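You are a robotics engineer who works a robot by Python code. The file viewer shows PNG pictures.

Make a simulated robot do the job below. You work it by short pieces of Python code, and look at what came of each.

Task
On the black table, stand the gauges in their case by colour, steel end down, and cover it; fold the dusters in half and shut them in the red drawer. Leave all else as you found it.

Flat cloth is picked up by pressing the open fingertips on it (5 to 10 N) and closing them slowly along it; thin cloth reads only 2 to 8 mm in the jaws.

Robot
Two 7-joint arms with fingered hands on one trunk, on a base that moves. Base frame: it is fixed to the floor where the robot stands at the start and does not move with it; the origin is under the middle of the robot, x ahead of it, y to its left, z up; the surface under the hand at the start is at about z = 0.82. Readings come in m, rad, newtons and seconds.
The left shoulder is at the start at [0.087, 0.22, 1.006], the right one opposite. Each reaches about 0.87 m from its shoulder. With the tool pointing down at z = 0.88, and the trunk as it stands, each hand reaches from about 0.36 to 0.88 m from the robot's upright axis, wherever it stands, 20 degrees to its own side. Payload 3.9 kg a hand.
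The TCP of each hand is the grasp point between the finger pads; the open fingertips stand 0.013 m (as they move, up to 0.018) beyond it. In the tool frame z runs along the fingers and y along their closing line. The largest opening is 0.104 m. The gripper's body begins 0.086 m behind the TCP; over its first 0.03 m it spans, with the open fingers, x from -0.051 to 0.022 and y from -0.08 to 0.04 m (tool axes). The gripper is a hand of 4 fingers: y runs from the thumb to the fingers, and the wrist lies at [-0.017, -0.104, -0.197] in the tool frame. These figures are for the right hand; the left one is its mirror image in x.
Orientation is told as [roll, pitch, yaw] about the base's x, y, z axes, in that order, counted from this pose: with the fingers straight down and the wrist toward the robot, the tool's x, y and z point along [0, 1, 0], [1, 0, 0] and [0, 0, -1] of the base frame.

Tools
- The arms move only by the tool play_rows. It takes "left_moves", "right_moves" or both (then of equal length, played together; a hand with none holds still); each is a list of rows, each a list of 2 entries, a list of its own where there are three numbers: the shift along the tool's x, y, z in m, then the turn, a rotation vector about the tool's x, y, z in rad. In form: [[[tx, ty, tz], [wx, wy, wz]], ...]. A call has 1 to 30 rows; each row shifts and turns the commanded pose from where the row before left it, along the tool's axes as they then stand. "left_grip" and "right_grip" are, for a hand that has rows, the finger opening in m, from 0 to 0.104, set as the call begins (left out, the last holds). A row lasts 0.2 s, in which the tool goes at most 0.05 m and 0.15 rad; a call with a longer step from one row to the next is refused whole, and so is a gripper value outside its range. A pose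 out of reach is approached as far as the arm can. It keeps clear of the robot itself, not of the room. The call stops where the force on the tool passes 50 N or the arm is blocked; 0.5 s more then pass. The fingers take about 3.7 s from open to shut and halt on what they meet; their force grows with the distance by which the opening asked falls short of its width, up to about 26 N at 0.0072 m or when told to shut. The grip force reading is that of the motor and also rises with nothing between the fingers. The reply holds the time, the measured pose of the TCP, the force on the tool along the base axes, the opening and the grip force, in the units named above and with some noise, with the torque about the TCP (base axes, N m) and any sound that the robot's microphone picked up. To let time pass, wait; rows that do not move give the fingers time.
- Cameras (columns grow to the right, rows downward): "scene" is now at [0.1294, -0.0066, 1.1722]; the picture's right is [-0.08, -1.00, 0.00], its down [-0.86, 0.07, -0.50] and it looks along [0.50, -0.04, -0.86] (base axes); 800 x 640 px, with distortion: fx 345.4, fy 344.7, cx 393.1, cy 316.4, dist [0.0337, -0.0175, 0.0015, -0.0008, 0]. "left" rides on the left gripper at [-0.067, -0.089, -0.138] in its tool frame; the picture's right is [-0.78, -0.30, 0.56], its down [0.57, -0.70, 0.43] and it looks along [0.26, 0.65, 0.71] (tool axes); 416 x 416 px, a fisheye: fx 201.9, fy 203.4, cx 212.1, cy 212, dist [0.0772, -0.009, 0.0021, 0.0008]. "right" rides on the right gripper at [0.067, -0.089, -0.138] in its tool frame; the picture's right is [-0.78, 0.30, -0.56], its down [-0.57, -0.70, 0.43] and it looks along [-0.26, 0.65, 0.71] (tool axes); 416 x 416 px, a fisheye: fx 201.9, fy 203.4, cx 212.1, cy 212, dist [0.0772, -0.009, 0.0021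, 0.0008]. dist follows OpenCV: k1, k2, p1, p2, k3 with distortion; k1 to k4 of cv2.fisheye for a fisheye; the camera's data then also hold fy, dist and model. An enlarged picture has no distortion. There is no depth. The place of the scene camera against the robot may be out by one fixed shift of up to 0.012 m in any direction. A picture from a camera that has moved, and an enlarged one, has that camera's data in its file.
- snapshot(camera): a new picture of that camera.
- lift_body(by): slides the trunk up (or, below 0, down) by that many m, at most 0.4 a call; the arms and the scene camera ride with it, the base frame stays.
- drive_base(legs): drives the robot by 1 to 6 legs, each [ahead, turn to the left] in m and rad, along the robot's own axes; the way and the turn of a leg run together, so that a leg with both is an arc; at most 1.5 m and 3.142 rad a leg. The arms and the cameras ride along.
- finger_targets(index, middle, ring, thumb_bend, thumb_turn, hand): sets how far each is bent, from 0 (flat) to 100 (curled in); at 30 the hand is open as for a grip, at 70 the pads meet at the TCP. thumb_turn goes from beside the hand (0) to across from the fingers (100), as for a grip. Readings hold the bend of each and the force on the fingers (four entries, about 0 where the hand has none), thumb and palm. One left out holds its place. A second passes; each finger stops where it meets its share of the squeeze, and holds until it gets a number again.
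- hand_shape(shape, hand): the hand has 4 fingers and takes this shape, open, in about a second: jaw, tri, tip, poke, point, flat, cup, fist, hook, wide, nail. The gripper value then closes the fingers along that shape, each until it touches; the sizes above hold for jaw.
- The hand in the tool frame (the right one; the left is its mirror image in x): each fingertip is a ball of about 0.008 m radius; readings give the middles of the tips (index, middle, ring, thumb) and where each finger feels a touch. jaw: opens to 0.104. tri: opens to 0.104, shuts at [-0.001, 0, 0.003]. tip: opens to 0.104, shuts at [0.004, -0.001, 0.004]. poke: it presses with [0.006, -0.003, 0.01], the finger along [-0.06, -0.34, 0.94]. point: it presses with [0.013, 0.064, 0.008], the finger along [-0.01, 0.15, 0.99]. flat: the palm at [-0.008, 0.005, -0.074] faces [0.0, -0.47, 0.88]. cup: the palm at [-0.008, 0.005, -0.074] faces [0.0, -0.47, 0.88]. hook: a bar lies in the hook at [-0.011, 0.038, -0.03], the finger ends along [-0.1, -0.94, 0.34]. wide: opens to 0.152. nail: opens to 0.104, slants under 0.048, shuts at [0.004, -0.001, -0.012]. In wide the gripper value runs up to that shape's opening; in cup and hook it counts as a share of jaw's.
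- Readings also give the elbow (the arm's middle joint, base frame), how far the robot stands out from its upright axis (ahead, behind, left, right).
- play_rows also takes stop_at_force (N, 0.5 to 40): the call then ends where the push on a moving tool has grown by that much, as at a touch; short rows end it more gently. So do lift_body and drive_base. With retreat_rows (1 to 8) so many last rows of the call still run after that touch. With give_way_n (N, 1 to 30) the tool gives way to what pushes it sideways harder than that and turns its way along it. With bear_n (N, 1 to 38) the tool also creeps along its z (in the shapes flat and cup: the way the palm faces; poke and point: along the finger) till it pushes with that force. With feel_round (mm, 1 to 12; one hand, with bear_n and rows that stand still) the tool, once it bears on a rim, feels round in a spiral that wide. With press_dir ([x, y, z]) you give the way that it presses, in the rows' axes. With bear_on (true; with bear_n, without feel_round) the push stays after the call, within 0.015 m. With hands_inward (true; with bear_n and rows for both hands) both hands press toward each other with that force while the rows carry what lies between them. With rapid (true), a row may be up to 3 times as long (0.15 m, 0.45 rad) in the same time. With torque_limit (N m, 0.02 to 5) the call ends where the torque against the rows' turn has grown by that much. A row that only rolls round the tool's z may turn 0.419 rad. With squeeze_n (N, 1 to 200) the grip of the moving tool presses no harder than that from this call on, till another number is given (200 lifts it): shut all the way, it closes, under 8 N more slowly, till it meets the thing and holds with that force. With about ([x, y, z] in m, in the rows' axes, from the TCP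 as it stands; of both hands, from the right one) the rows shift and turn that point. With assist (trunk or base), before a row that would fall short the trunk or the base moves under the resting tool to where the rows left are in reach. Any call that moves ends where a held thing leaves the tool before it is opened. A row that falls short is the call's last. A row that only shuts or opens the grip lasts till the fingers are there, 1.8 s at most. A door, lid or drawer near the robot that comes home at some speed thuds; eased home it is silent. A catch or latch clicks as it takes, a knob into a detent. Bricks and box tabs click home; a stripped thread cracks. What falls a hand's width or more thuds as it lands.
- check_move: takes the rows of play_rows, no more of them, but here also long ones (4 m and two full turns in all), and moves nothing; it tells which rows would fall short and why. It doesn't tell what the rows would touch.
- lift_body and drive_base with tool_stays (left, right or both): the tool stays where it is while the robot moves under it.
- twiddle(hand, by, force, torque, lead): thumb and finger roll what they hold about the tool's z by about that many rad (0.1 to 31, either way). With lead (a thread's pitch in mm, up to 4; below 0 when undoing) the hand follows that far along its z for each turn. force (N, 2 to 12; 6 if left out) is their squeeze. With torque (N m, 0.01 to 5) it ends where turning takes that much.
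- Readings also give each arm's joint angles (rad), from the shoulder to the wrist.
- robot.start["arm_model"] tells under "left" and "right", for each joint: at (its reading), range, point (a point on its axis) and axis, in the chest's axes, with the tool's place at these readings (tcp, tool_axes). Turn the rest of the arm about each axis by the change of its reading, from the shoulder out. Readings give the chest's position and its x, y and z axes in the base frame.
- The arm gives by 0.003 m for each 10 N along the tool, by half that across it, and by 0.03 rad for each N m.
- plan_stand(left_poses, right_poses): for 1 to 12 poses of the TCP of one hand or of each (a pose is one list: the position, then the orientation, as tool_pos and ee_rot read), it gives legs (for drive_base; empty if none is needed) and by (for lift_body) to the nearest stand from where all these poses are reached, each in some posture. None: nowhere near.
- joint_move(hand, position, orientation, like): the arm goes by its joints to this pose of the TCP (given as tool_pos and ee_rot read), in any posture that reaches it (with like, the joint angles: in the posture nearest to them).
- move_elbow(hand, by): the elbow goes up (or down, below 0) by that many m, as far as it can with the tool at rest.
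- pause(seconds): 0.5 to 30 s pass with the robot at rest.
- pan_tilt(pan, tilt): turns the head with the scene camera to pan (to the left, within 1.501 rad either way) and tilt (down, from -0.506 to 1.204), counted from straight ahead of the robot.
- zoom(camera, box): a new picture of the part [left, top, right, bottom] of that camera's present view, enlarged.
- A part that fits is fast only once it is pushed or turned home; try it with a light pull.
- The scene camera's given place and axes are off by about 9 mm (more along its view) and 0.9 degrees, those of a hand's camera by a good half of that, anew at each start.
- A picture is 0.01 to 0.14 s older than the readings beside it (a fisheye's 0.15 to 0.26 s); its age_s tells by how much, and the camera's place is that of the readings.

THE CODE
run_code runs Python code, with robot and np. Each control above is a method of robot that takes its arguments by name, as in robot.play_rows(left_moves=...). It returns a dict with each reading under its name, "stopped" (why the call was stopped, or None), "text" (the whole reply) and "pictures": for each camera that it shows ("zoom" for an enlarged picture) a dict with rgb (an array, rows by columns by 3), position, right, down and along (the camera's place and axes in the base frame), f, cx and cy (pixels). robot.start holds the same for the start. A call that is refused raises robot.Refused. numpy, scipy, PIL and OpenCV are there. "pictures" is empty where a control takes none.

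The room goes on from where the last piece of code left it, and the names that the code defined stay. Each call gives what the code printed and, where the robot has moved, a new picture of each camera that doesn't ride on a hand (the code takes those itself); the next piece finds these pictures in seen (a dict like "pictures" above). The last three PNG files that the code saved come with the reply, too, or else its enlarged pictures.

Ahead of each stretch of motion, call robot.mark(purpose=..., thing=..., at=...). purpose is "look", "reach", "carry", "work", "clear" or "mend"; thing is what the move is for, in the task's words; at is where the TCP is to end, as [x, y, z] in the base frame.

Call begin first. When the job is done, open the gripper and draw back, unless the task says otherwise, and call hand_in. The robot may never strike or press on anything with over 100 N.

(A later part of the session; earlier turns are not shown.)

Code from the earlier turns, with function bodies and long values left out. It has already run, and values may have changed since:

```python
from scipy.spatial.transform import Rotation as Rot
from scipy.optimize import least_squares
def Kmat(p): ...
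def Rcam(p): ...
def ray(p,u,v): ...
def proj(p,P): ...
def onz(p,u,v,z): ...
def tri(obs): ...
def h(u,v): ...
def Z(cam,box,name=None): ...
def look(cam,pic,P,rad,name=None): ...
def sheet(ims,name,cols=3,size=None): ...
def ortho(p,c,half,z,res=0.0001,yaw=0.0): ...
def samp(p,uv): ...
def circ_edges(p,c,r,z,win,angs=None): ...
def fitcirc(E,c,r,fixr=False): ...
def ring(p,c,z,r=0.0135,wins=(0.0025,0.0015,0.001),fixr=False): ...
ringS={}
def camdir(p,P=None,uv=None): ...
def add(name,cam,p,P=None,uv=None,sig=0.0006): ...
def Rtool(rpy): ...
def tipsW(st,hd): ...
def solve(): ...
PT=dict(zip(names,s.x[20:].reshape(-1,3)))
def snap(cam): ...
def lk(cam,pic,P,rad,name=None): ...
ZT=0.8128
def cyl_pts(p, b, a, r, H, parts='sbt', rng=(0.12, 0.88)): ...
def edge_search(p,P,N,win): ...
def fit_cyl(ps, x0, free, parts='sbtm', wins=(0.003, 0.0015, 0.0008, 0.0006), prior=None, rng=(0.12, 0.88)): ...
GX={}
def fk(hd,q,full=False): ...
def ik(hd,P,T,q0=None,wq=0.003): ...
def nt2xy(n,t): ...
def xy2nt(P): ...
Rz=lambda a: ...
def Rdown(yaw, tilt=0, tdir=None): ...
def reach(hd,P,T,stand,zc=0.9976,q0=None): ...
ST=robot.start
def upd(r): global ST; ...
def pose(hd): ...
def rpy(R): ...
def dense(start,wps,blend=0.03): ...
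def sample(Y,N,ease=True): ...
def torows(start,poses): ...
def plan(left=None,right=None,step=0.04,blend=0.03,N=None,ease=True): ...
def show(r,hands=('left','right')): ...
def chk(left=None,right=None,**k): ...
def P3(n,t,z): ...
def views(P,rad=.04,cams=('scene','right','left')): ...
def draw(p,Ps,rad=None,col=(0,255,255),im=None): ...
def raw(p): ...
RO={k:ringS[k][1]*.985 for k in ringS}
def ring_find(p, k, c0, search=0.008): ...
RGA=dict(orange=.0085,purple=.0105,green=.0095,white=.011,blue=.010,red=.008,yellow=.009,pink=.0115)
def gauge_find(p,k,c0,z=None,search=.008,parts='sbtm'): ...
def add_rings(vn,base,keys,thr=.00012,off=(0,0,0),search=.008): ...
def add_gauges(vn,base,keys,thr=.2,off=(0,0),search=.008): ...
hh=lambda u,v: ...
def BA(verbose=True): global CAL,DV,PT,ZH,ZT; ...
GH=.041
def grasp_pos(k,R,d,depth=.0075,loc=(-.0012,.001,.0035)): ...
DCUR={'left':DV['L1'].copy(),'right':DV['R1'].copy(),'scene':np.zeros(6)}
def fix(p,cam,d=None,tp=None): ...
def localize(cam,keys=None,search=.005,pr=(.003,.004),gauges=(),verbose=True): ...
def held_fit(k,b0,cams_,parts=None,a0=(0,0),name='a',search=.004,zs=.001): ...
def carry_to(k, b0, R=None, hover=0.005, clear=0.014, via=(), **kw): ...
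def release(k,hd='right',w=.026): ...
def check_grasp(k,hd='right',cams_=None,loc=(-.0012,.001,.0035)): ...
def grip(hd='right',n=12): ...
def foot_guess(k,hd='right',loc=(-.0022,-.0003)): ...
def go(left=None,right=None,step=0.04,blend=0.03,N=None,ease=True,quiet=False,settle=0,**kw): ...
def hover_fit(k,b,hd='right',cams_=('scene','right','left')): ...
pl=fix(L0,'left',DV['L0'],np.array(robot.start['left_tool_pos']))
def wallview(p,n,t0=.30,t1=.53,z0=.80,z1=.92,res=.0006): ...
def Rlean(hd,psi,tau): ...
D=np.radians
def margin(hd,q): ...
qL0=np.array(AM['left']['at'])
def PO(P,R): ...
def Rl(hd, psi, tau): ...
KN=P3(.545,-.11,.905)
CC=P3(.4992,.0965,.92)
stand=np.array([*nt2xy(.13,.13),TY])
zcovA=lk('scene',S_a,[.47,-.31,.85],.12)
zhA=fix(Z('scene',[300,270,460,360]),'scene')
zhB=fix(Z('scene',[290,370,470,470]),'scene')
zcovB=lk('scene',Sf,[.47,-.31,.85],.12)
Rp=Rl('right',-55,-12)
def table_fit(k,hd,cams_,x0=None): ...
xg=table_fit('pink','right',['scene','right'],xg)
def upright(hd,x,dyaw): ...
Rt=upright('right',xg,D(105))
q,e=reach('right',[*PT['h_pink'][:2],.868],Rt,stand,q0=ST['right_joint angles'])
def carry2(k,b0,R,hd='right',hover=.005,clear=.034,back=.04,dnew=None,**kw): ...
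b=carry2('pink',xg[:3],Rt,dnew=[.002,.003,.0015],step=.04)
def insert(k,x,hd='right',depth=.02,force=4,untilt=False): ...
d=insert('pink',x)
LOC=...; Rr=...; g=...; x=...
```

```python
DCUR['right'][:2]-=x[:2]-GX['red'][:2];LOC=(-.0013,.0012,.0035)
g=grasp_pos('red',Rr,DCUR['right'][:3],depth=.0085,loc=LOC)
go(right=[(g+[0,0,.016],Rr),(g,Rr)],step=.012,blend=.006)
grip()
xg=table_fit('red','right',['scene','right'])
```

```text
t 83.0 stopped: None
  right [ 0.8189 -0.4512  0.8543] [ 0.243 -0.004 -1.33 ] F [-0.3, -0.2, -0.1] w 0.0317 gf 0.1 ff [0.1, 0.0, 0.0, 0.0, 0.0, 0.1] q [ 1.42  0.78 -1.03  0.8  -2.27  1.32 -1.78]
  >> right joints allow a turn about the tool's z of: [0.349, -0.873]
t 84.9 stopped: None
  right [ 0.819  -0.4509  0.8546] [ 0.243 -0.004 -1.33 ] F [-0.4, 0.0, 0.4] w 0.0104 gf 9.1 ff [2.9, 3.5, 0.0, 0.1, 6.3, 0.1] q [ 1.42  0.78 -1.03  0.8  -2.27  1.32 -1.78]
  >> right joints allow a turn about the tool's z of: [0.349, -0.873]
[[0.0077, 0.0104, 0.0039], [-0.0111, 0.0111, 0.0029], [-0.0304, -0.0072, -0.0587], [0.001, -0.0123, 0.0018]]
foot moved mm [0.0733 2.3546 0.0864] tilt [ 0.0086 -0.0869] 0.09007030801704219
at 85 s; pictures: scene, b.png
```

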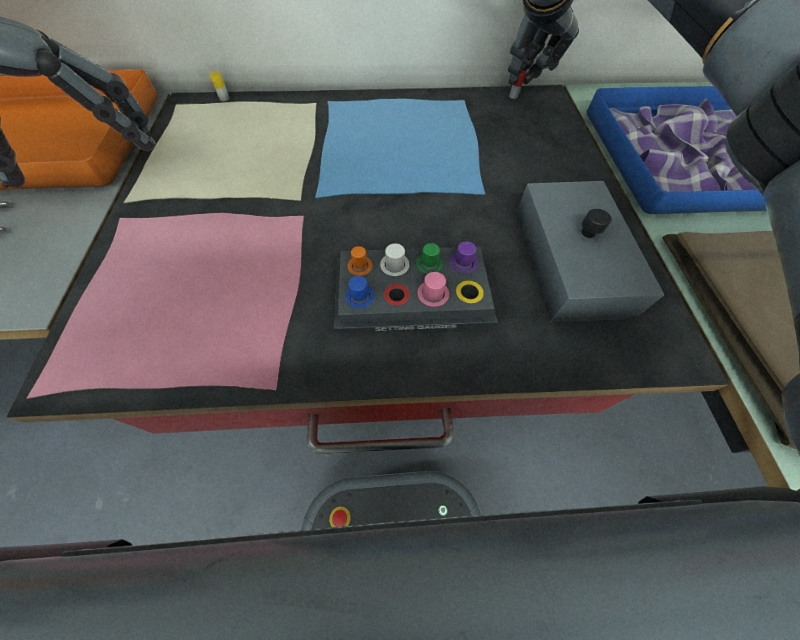

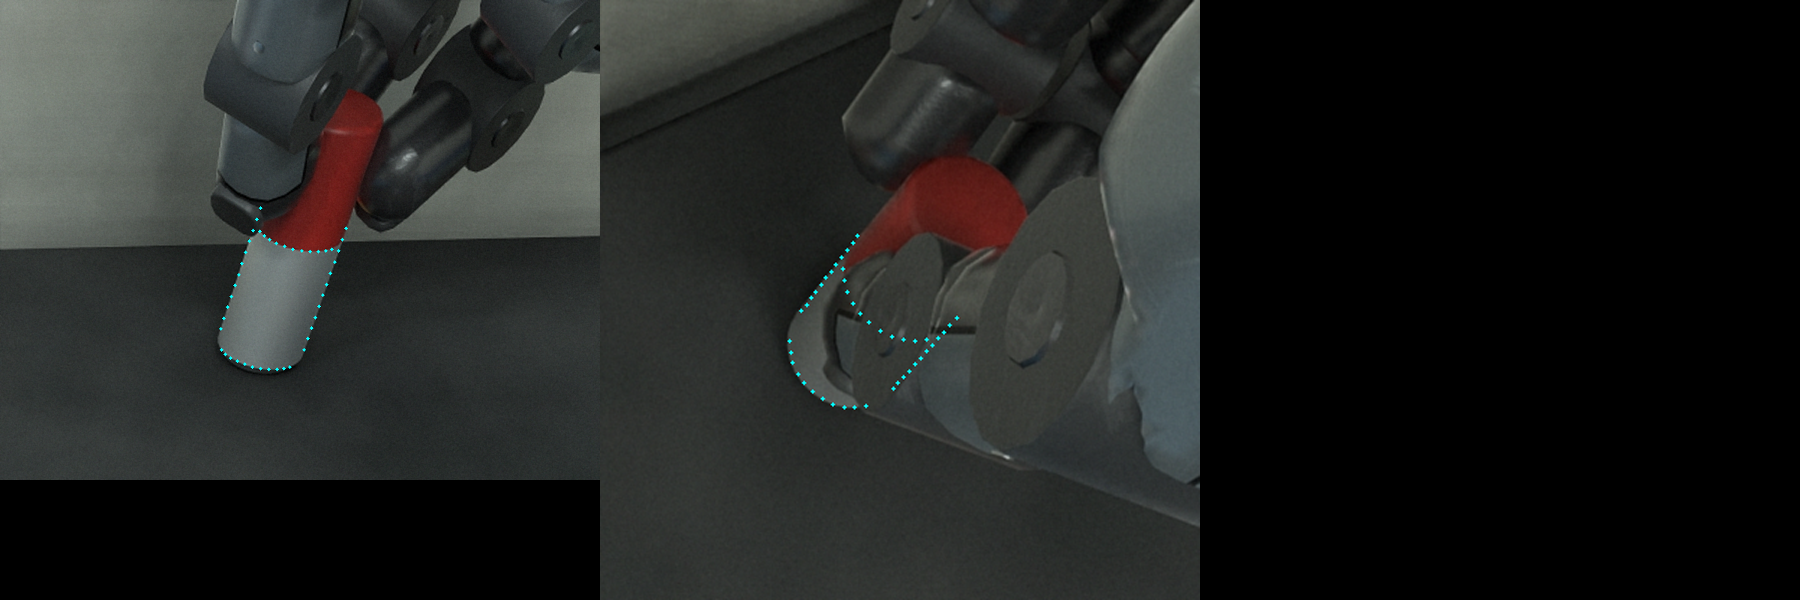

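```python
def localize(cam,keys=None,search=.005,pr=(.003,.004),gauges=(),verbose=True):
    base=snap(cam);ob=[]
    for k in (ringS if keys is None else keys):
        try:
            c0=PT['h_'+k];p=lk(cam,base,c0,.028);c,r,e,n=ring_find(p,k,c0,search)
        except Exception as ex: continue
        if e<.00010 and n>=35 and abs(r/RO[k]-1)<.025: ob.append((PT['h_'+k],camdir(p,P=c),k))
    for k in gauges:
        try:
            b=np.r_[GX[k][:2],ZT];p=lk(cam,base,b+[0,0,.02],.04);x,e,im=gauge_find(p,k,b,b[2],search)
        except Exception as ex: continue
        if e<.2: ob.append((b+[0,0,GH/2],camdir(p,P=x[:3]+[0,0,GH/2]),'g'+k))
    if not ob: print(cam,'nothing to localize on');return base
    d0=DCUR[cam].copy()
    def f(d):
        q=fix(base,cam,d);R=Rcam(q);r=[]
        for P,dd,k in ob: u=P-q['position'];r+=list((u-R@dd*np.linalg.norm(u))/.00015)
        return np.r_[r,(d-d0)/np.r_[[pr[0]]*3,[pr[1]]*3]]
    so=least_squares(f,d0,loss='soft_l1',x_scale=.001);DCUR[cam]=so.x
    if verbose: print(cam,'localized on',[o[2] for o in ob],'d mm',so.x*1000,'res',round(abs(so.fun[:-6]).max()*.15,2))
    return fix(base,cam)
Rt=upright('right',xg,D(106));print(rpy(Rt))
b=carry2('red',xg[:3],Rt,dnew=[.003,.0008,.0003],hover=.006,step=.04)
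x=hover_fit('red',b)
```

```text
[ 0.2307 -0.0901  0.5206]
20 rows: every row is in reach
right fingertips at the last pose, as now bent (base frame): [[0.487, -0.053, 0.89], [0.496, -0.069, 0.886], [0.493, -0.109, 0.94], [0.47, -0.072, 0.887]]
t 89.5 stopped: None
  right [ 0.4814 -0.0657  0.8895] [ 0.229 -0.094  0.527] F [-0.3, -0.1, -0.9] w 0.0094 gf 12.1 ff [4.3, 5.5, 0.1, 0.0, 9.7, 0.1] q [ 0.99  1.44 -0.71  2.39 -1.42  0.91 -2.76]
  >> right joints allow a turn about the tool's z of: [6.109, -0.175]
scene localized on ['orange', 'blue', 'red', 'pink', 'yellow'] d mm [-0.2051  3.7005  0.3647  0.4595  1.7584 -0.0759] res 0.05
right localized on ['purple', 'blue', 'red', 'pink', 'yellow'] d mm [ 2.3926 -0.0392  0.6652 -2.359   1.2029 -2.4225] res 0.06
left localized on ['orange', 'white', 'blue'] d mm [-1.0694  2.7376 -2.2388 -1.7991 -2.4378 -1.1227] res 0.05
gauge foot - hole mm [-3.2041 -2.1225  3.9641] tilt [-0.0142 -0.0478] res 0.07
at 90 s; pictures: scene, a.png
```

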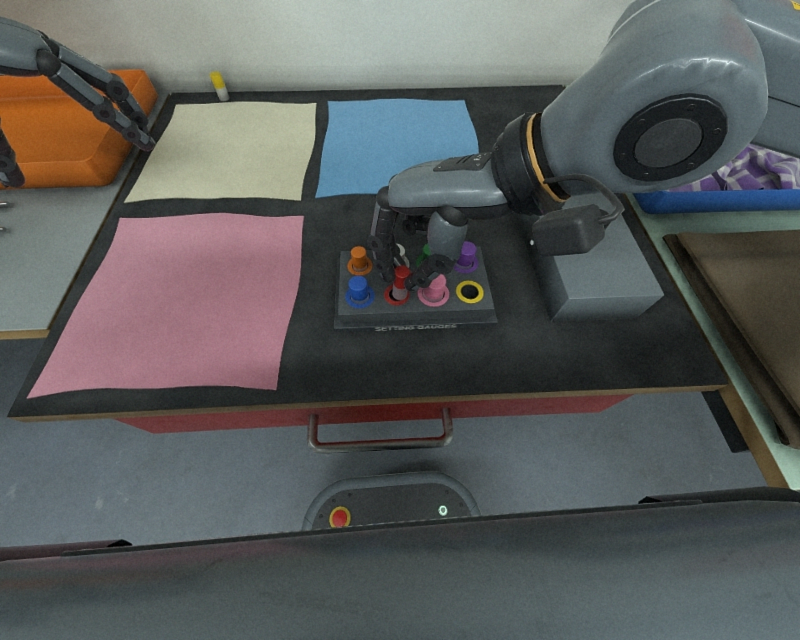

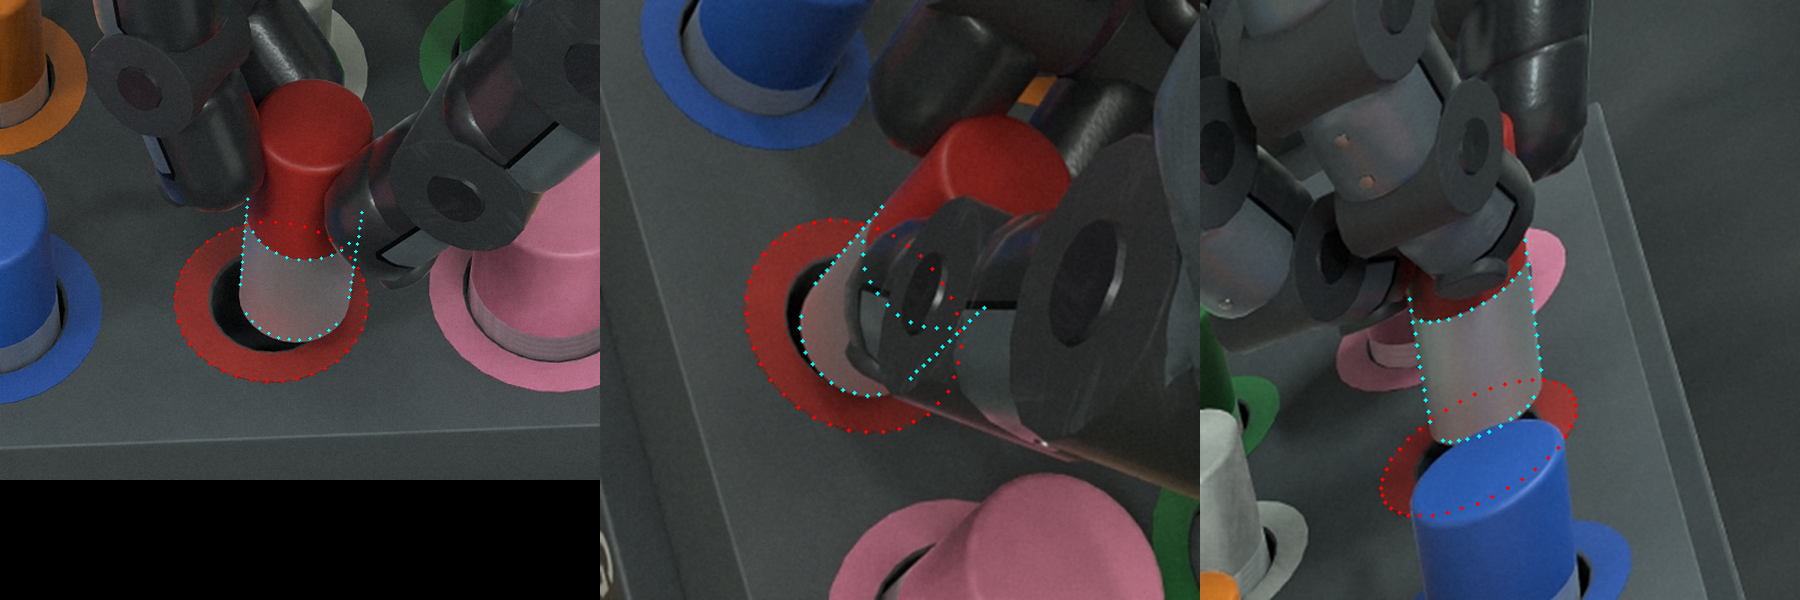

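```python
d=insert('red',x,untilt=True)
V=views(PT['h_red']+[0,0,.015],.055);sheet([V[c] for c in('scene','right','left')],'a',3,600)
```

```text
t 91.7 stopped: stopped in row 7 (right hand): the force on the tool changed by as much as was asked; the commanded pose now lies on the row's line, as far along as the tool got
  right [ 0.4857 -0.0618  0.8687] [ 0.196 -0.063  0.531] F [-0.1, -0.6, 0.8] w 0.0101 gf 11.7 ff [5.0, 6.7, 0.0, 0.0, 11.1, 0.0] q [ 1.02  1.37 -0.78  2.38 -1.53  0.95 -2.7 ]
  >> right joints allow a turn about the tool's z of: [6.109, -0.175] | stopped in row 7 (right hand): the force on the tool changed by as much as was asked; the commanded pose now lies on the row's line, as far along as the tool got
depth in hole mm 16.9 lateral miss [0.5709 0.0076]
at 92 s; pictures: scene, a.png
```

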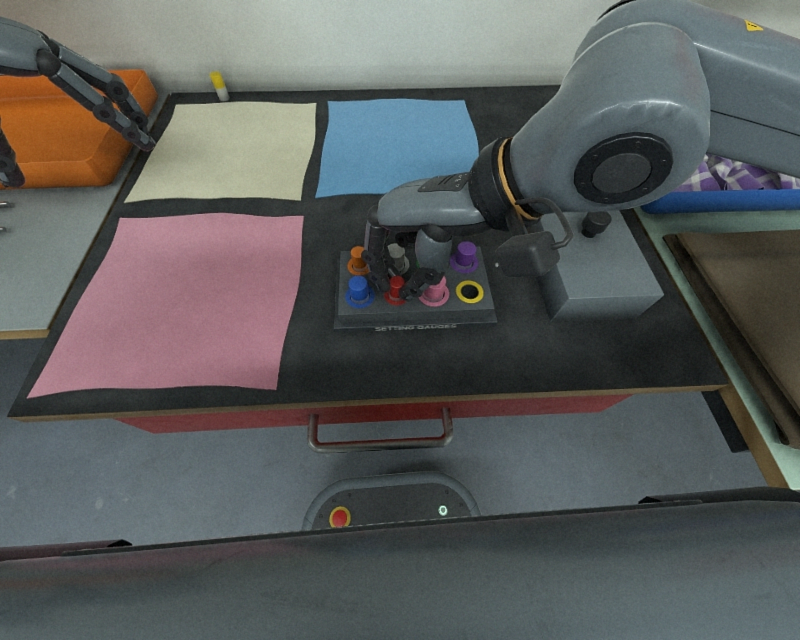

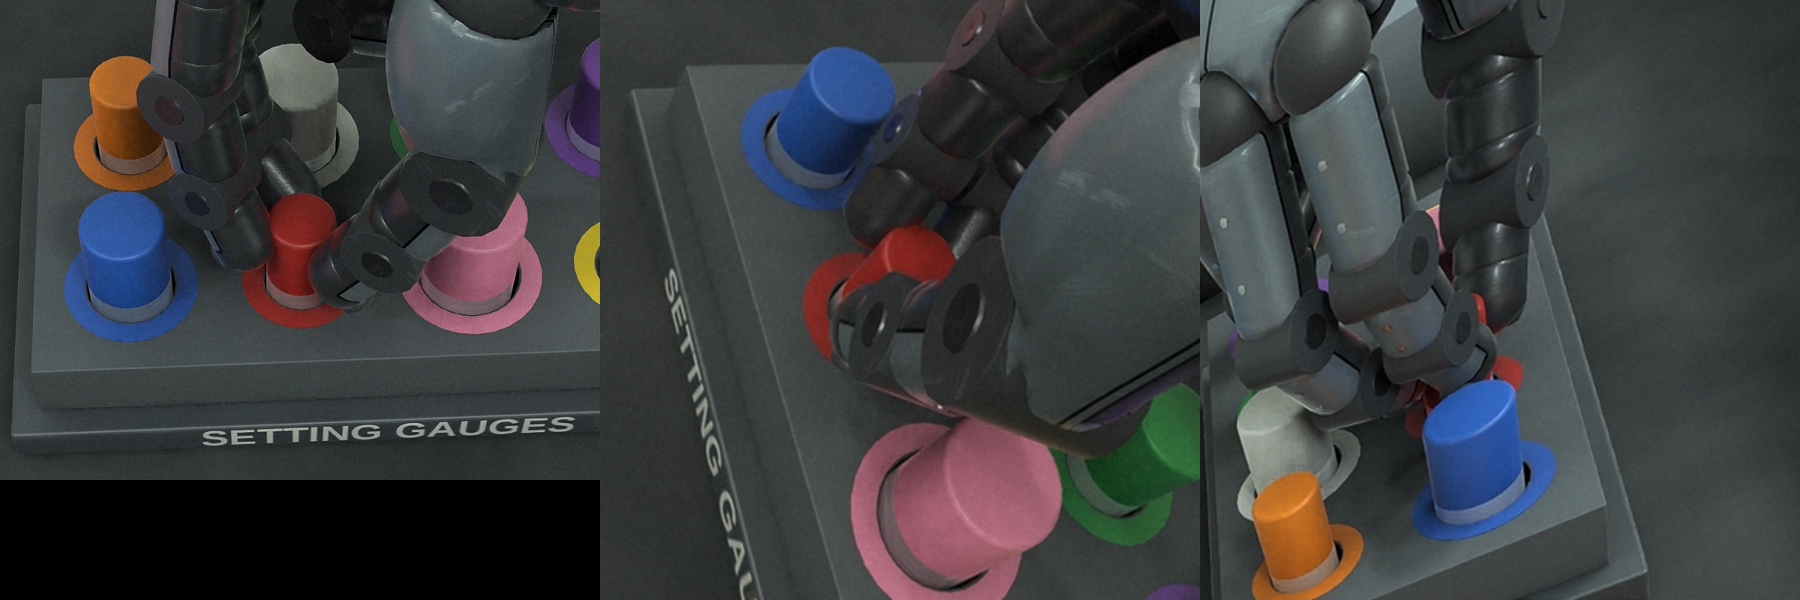

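```python
release('red',w=.019)
def T2(ua,ub,pa=None,pb=None):
    X,e=tri([(pa or zcovA,*ua),(pb or zcovB,*ub)]);return np.r_[xy2nt(X),X[2]],e
for nm,ua,ub in (('topFL',(218,151),(158,158)),('topFR',(472,196),(401,151)),('topNR',(498,525),(596,520)),('topNL',(191,457),(291,533)),('botNL',(135,545),(232,609)),('botNR',(412,610),(505,599)),('knobTop',(379,259),(388,265))): print(nm,*T2(ua,ub))
for nm,ua,ub in (('hL',(110,300),(100,440)),('hR',(640,445),(705,415)),('postL',(150,195),(106,297)),('postR',(672,335),(691,270))): print(nm,*T2(ua,ub,zhA,zhB))
qR=np.array(ST['right_joint angles']);qL=np.array(ST['left_joint angles'])
for a_,b_ in((30,-60),(45,-45),(55,-35),(-45,45),(-60,30),(-30,60)):
    for hd,q0 in(('right',qR),('left',qL0)):
        q1,e1=reach(hd,KN,Rl(hd,a_,0),stand,q0=q0);q2,e2=reach(hd,CC,Rl(hd,b_,0),stand,q0=q1);print(hd,a_,b_,round(e1,4),q1.round(2),round(e2,4),q2.round(2))
```

```text
released 0.0202 [-0.4, -0.4, 0.0] [0.0, 0.0, 0.0, 0.1, 0.0, 0.0]
topFL [ 0.6276 -0.0605  0.8694] [0.0004, 0.0004]
topFR [ 0.6278 -0.1591  0.8691] [0.0002, 0.0002]
topNR [ 0.451  -0.1589  0.868 ] [0.0001, 0.0001]
topNL [ 0.452  -0.0605  0.8671] [0.0002, 0.0002]
botNL [ 0.4504 -0.0594  0.8208] [0.0002, 0.0002]
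botNR [ 0.4494 -0.1576  0.8212] [0.0005, 0.0005]
knobTop [ 0.5408 -0.1097  0.8932] [0.0004, 0.0004]
hL [0.3418 0.2219 0.7412] [0.0012, 0.0012]
hR [0.3378 0.0634 0.7506] [0.0009, 0.0009]
postL [0.378  0.2229 0.7443] [0.0002, 0.0002]
postR [0.3756 0.0627 0.7485] [0.0002, 0.0002]
right 30 -60 0.0121 [ 0.07  1.38  0.37  2.22 -1.58  1.41 -2.97] 0.0003 [ 2.01  0.8  -1.42  1.99 -1.41  1.98 -0.59]
left 30 -60 0.0001 [ 1.5   0.17 -1.08  1.84  0.88 -1.65  1.31] 0.0001 [ 2.05  0.6  -1.33  2.15  1.95 -1.98  2.96]
right 45 -45 0.0555 [ 0.25  1.39  0.21  2.22 -1.57  1.46 -2.97] 0.0003 [ 1.91  0.85 -1.29  2.08 -1.55  1.98 -0.81]
left 45 -45 0.0001 [ 1.46  0.23 -1.05  1.87  0.95 -1.51  1.05] 0.0001 [ 1.97  0.65 -1.27  2.26  1.78 -1.98  2.76]
right 55 -35 0.0843 [ 0.37  1.37  0.11  2.23 -1.57  1.51 -2.97] 0.0003 [ 1.82  0.88 -1.19  2.15 -1.64  1.98 -0.97]
left 55 -35 0.0001 [ 1.44  0.25 -1.03  1.87  1.01 -1.43  0.86] 0.0001 [ 1.89  0.68 -1.23  2.33  1.66 -1.98  2.61]
right -45 45 0.0001 [ 1.21  1.63 -0.76  2.32 -1.79  1.84 -1.43] 0.0001 [ 1.16  1.24 -0.64  2.31 -1.61  1.33 -2.57]
left -45 45 0.0002 [ 2.06 -0.07 -1.32  1.3   1.57 -1.98  2.5 ] 0.0079 [ 0.91  0.42 -0.61  2.48  0.94 -1.98  0.83]
right -60 30 0.0002 [ 1.43  1.54 -1.    2.26 -1.77  1.98 -1.16] 0.0001 [ 1.39  1.27 -0.82  2.35 -1.67  1.37 -2.22]
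left -60 30 0.0003 [ 2.2  -0.15 -1.41  1.1   1.81 -1.98  2.64] 0.0124 [ 1.08  0.54 -0.73  2.48  0.98 -1.98  1.19]
right -30 60 0.0001 [ 1.13  1.8  -0.7   2.37 -1.73  1.57 -1.7 ] 0.0001 [ 1.1   1.24 -0.63  2.25 -1.47  1.25 -2.93]
left -30 60 0.0002 [ 1.92 -0.01 -1.25  1.47  1.34 -1.98  2.31] 0.0006 [ 0.84  0.39 -0.52  2.48  1.04 -1.92  0.55]
at 93 s; pictures: scene
```

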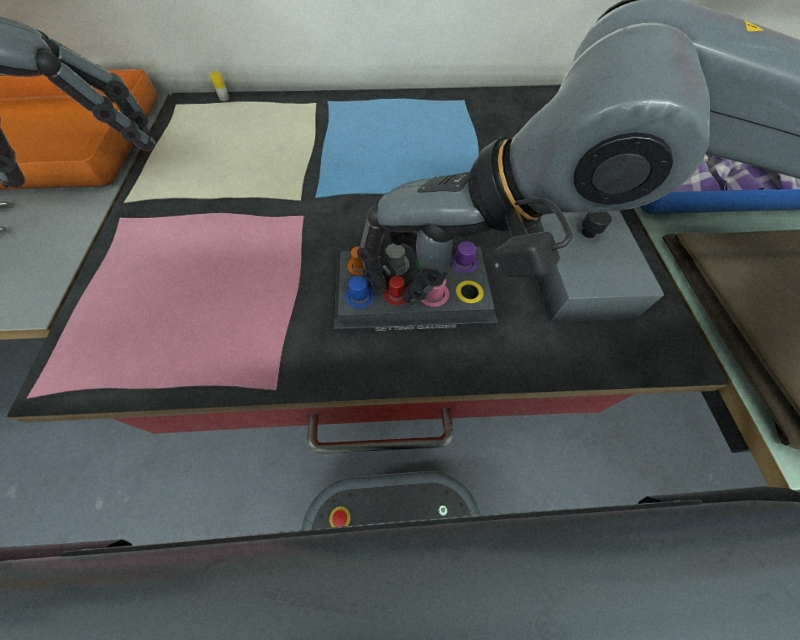

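```python
Ry=Rl('left',-75,-22);LOCL=(.0013,.001,.0035)
g=grasp_pos('yellow',Ry,DCUR['left'][:3]*[1,1,.5],depth=.009,loc=LOCL);print(g)
robot.mark(purpose='reach',thing='yellow gauge',at=g.tolist())
p,R=pose('right')
W=dict(right=[([p[0],p[1],.925],R),(P3(.58,-.05,.955),Rl('right',25,0)),(P3(.60,-.17,.955),Rl('right',12,0))],left=[(g+P3(-.06,0,.06),Ry),(g+P3(-.008,0,.03),Ry)]);chk(**W)
r=upd(robot.hand_shape(shape='tri',hand='left'))
go(**W,step=.042,blend=.025,settle=2,left_grip=.032);print(ST['left_fingertips'])
x,l=check_grasp('yellow','left',loc=LOCL);print((x[:2]-GX['yellow'][:2])*1000)
V=views([*GX['yellow'][:2],.865],.05);sheet([draw(V[c],tipsW(ST,'left')+DCUR['left'][:3],.008) for c in('scene','left','right')]+[V['left0']],'b',2,800)
```

```text
[1.0267 0.0345 0.8563]
23 rows: every row is in reach
left fingertips at the last pose, as now bent (base frame): [[1.064, 0.078, 0.888], [1.047, 0.091, 0.878], [1.028, 0.105, 0.873], [0.984, -0.012, 0.885]]
right fingertips at the last pose, as now bent (base frame): [[0.516, -0.369, 0.952], [0.513, -0.387, 0.952], [0.487, -0.402, 1.011], [0.48, -0.371, 0.953]]
t 99.1 stopped: None
  left [1.019  0.038  0.8863] [-0.382  0.     0.944] F [0.5, -0.2, -0.2] w 0.0328 gf 0.0 ff [0.1, 0.0, 0.1, 0.1, 0.1, 0.0] q [ 1.34  0.6  -0.96  0.93  0.6  -1.54  1.93]
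  right [ 0.4982 -0.3738  0.9554] [ 0.     0.    -0.164] F [0.0, -0.3, 0.1] w 0.0202 gf 0.0 ff [0.1, 0.1, 0.0, 0.1, 0.0, 0.1] q [ 0.96  2.15 -0.79  2.06 -1.13  0.94 -3.01]
  >> left joints allow a turn about the tool's z of: [2.269, -0.175] | right joints allow a turn about the tool's z of: [1.222, 0.0]
[[-0.009, 0.0238, 0.0038], [0.0112, 0.023, 0.0028], [0.0297, -0.0064, -0.0534], [0.0002, -0.0247, 0.0038]]
yellow in tool frame mm [ 2.9831  7.8735 32.3262] off by [ 1.6831  6.8735 28.8262] res 0.08
[3.7984 3.6661]
at 99 s; pictures: scene, a.png, b.png
```

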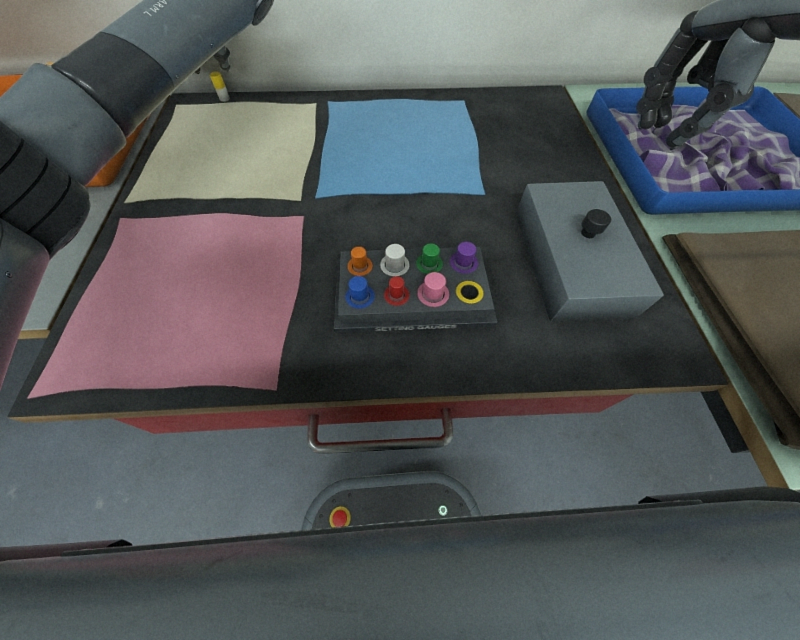

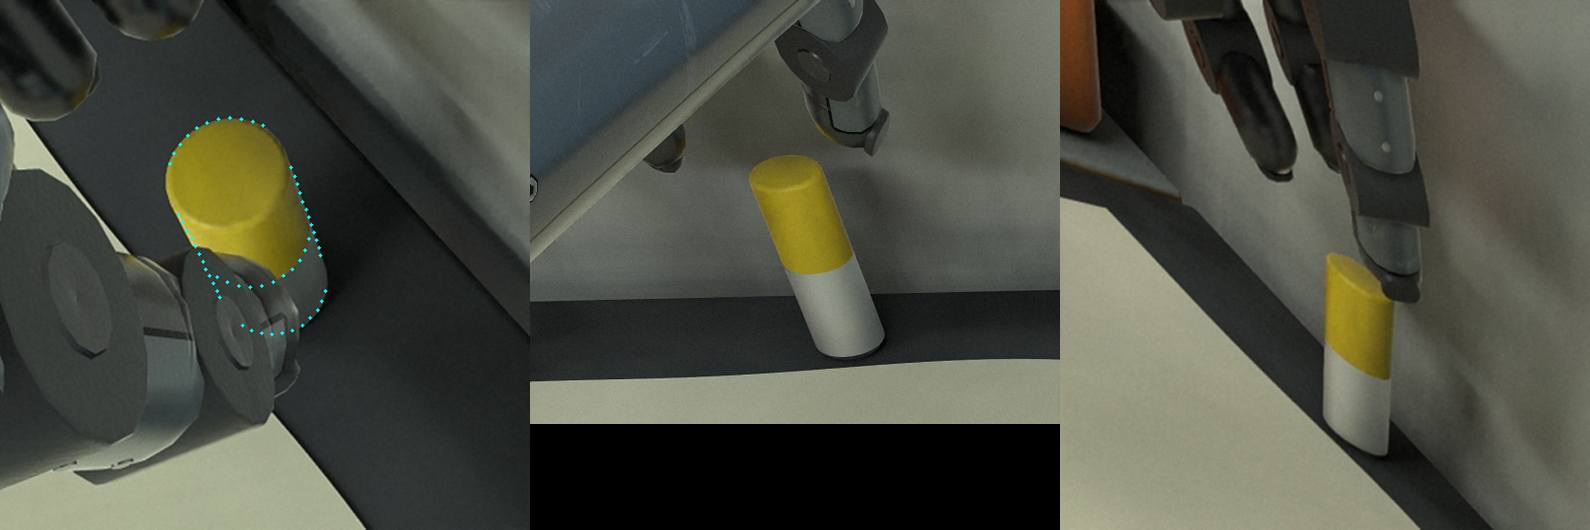

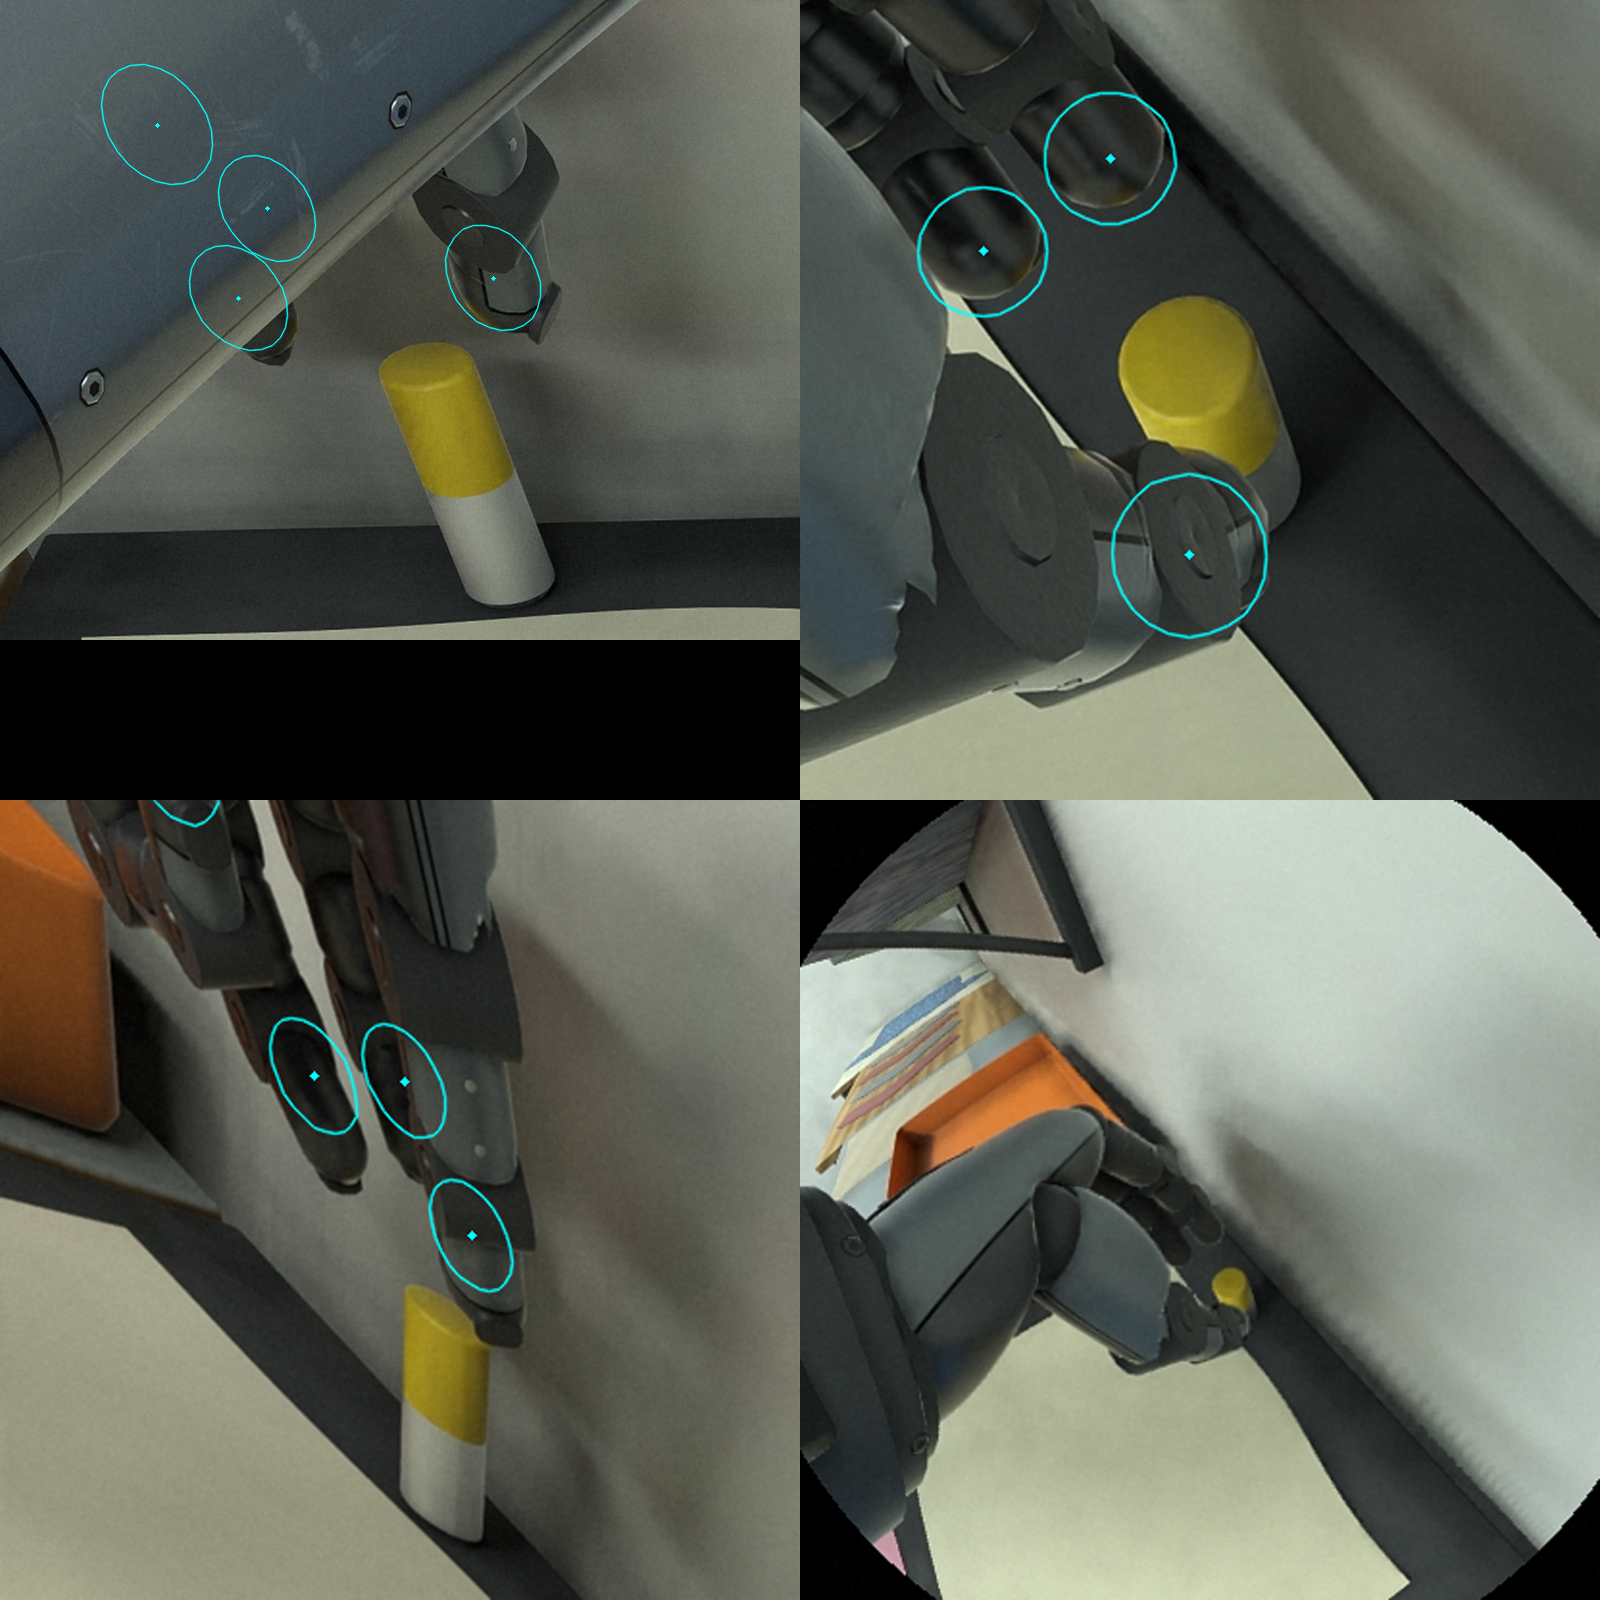

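```python
localize('right',search=.008,pr=(.004,.006),gauges=['yellow'])
pr_=fix(V['right'],'right');ps_=V['scene'];pl_=V['left'];sc=416/800
tw=tipsW(ST,'left');d0=DCUR['left'].copy()
gdir=camdir(pl_,P=[*x[:2],ZT+GH/2]);G=np.r_[GX['yellow'][:2],ZT+GH/2]
obs=[(ps_,3,(500,288),.001),(ps_,1,(252,305),.0015),(pr_,1,(330*sc,(1138-800)*sc),.0012),(pr_,3,(485*sc,(1280-800)*sc),.0015)]
def f(d):
    dd=d0.copy();dd[:3]=d;q=fix(pl_,'left',dd);u=G-q['position'];r=list((u-Rcam(q)@gdir*np.linalg.norm(u))/.0007)
    for p,i,uv,sg in obs:
        o,v=ray(p,*uv);u=tw[i]+d-o;r+=list((u-v*(u@v))/sg)
    return np.r_[r,(d-d0[:3])/.005]
so=least_squares(f,d0[:3],x_scale=.001);print(so.x*1000,so.fun.round(1))
o,v=ray(V['left0'],*h(1090-800,968-800));print('bracket',tri([(pl,*h(224,124)),(V['left0'],*h(290,168))]),xy2nt(tri([(pl,*h(224,124)),(V['left0'],*h(290,168))])[0]))
Lshelf=V['left0']
```

```text
right localized on ['green', 'purple', 'gyellow'] d mm [ 1.7003  1.21    2.291  -0.023  -3.4675 -1.8626] res 0.02
[-3.9755  0.4198 -3.4728] [-0.6 -1.  -0.6 -0.2 -1.8 -0.5 -0.2 -0.3 -0.5 -0.1  0.6  0.8 -0.5  0.3 -0.8 -0.6 -0.5 -0.2]
bracket (array([1.0922, 0.1421, 0.9959]), [0.0019, 0.0019]) [0.9685 0.5245]
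at 99 s; pictures: 574_zoom.png, 575_zoom.png, 576_zoom.png
```

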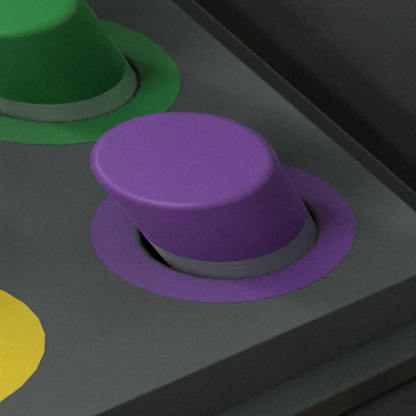

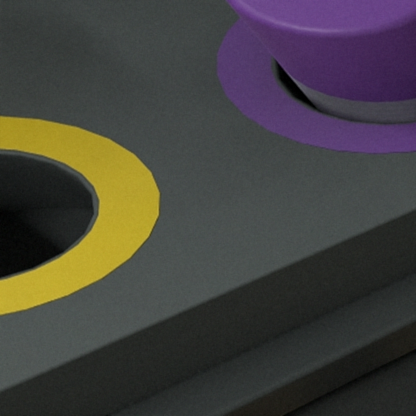

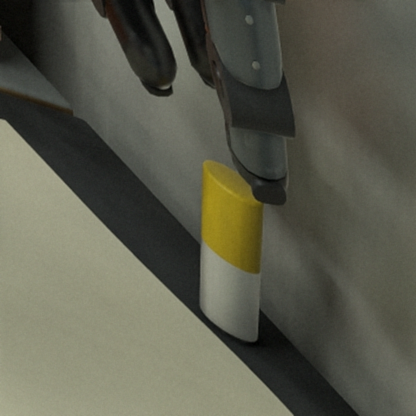

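```python
DCUR['left'][:3]=so.x+[-.0003,-.0004,0]
g=grasp_pos('yellow',Ry,DCUR['left'][:3],depth=.009,loc=LOCL);print(g,g-pose('left')[0])
go(left=[(g+[0,0,.019],Ry),(g,Ry)],step=.008,blend=.005,stop_at_force=5,settle=1)
x,l=check_grasp('yellow','left',loc=LOCL);print((x[:2]-GX['yellow'][:2])*1000)
```

```text
[1.0299 0.0372 0.8587] [ 0.0109 -0.0008 -0.0276]
t 100.9 stopped: None
  left [1.0302 0.0366 0.8585] [-0.384  0.     0.942] F [0.4, -0.2, -0.1] w 0.0328 gf 0.0 ff [0.1, 0.1, 0.0, 0.0, 0.1, 0.1] q [ 1.33  0.56 -0.98  0.83  0.59 -1.46  1.93]
  >> left joints allow a turn about the tool's z of: [1.571, -0.175]
yellow in tool frame mm [1.4002 0.4965 1.6713] off by [ 0.1002 -0.5035 -1.8287] res 0.108
[-0.5954 -0.5871]
at 101 s; pictures: scene, a.png
```

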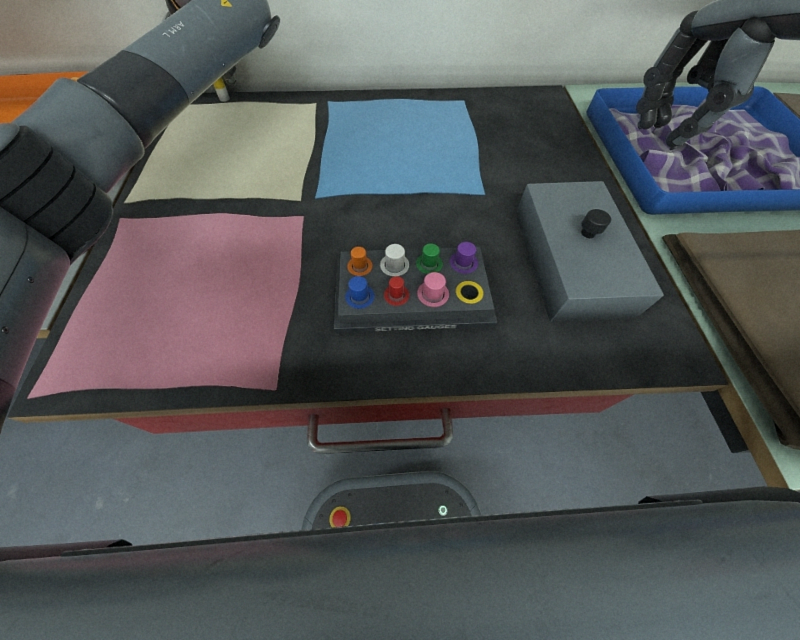

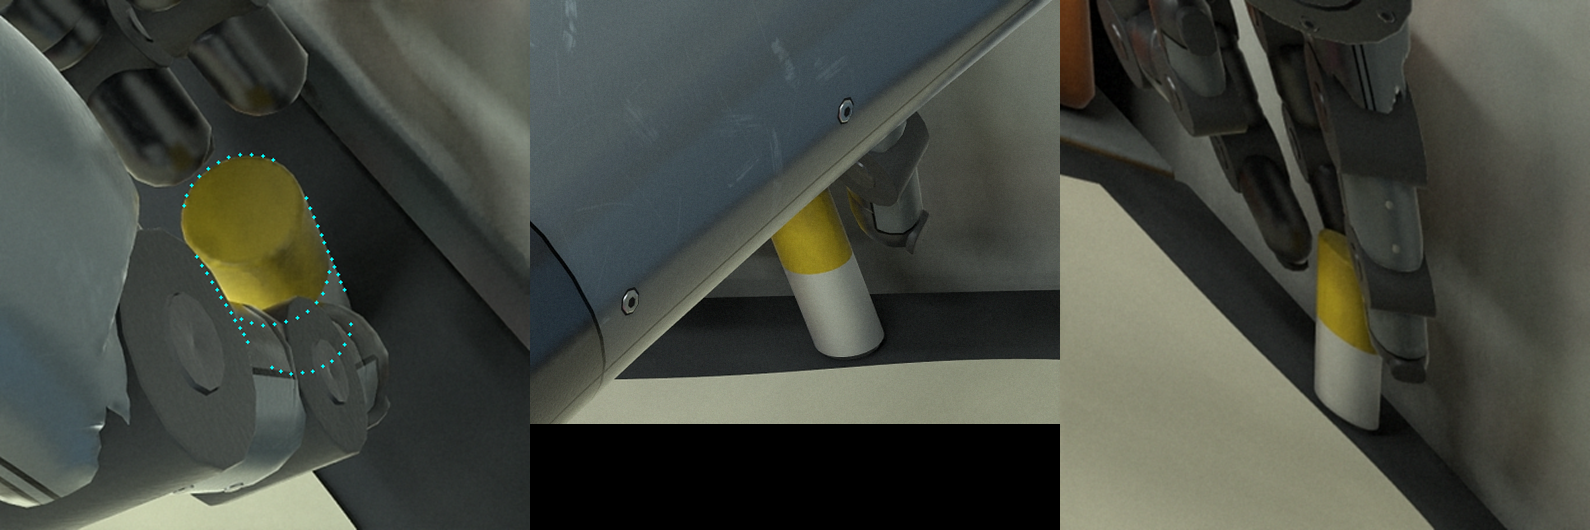

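```python
DCUR['left'][:2]-=x[:2]-GX['yellow'][:2]
grip('left')
xg=table_fit('yellow','left',['scene','left','right'])
```

```text
t 102.8 stopped: None
  left [1.0301 0.0368 0.8589] [-0.384  0.     0.942] F [0.5, -0.2, 0.6] w 0.0101 gf 8.0 ff [3.3, 4.9, 0.0, 0.0, 7.5, 0.0] q [ 1.33  0.56 -0.98  0.83  0.59 -1.46  1.93]
  >> left joints allow a turn about the tool's z of: [1.571, -0.175]
[[-0.0085, 0.0127, 0.0046], [0.0109, 0.0132, 0.0039], [0.0295, -0.0075, -0.0589], [-0.0002, -0.0138, 0.0033]]
foot moved mm [ 0.8674 -1.0682 -0.0014] tilt [0.0384 0.0796] 0.08052960876578881
at 103 s; pictures: scene, b.png
```

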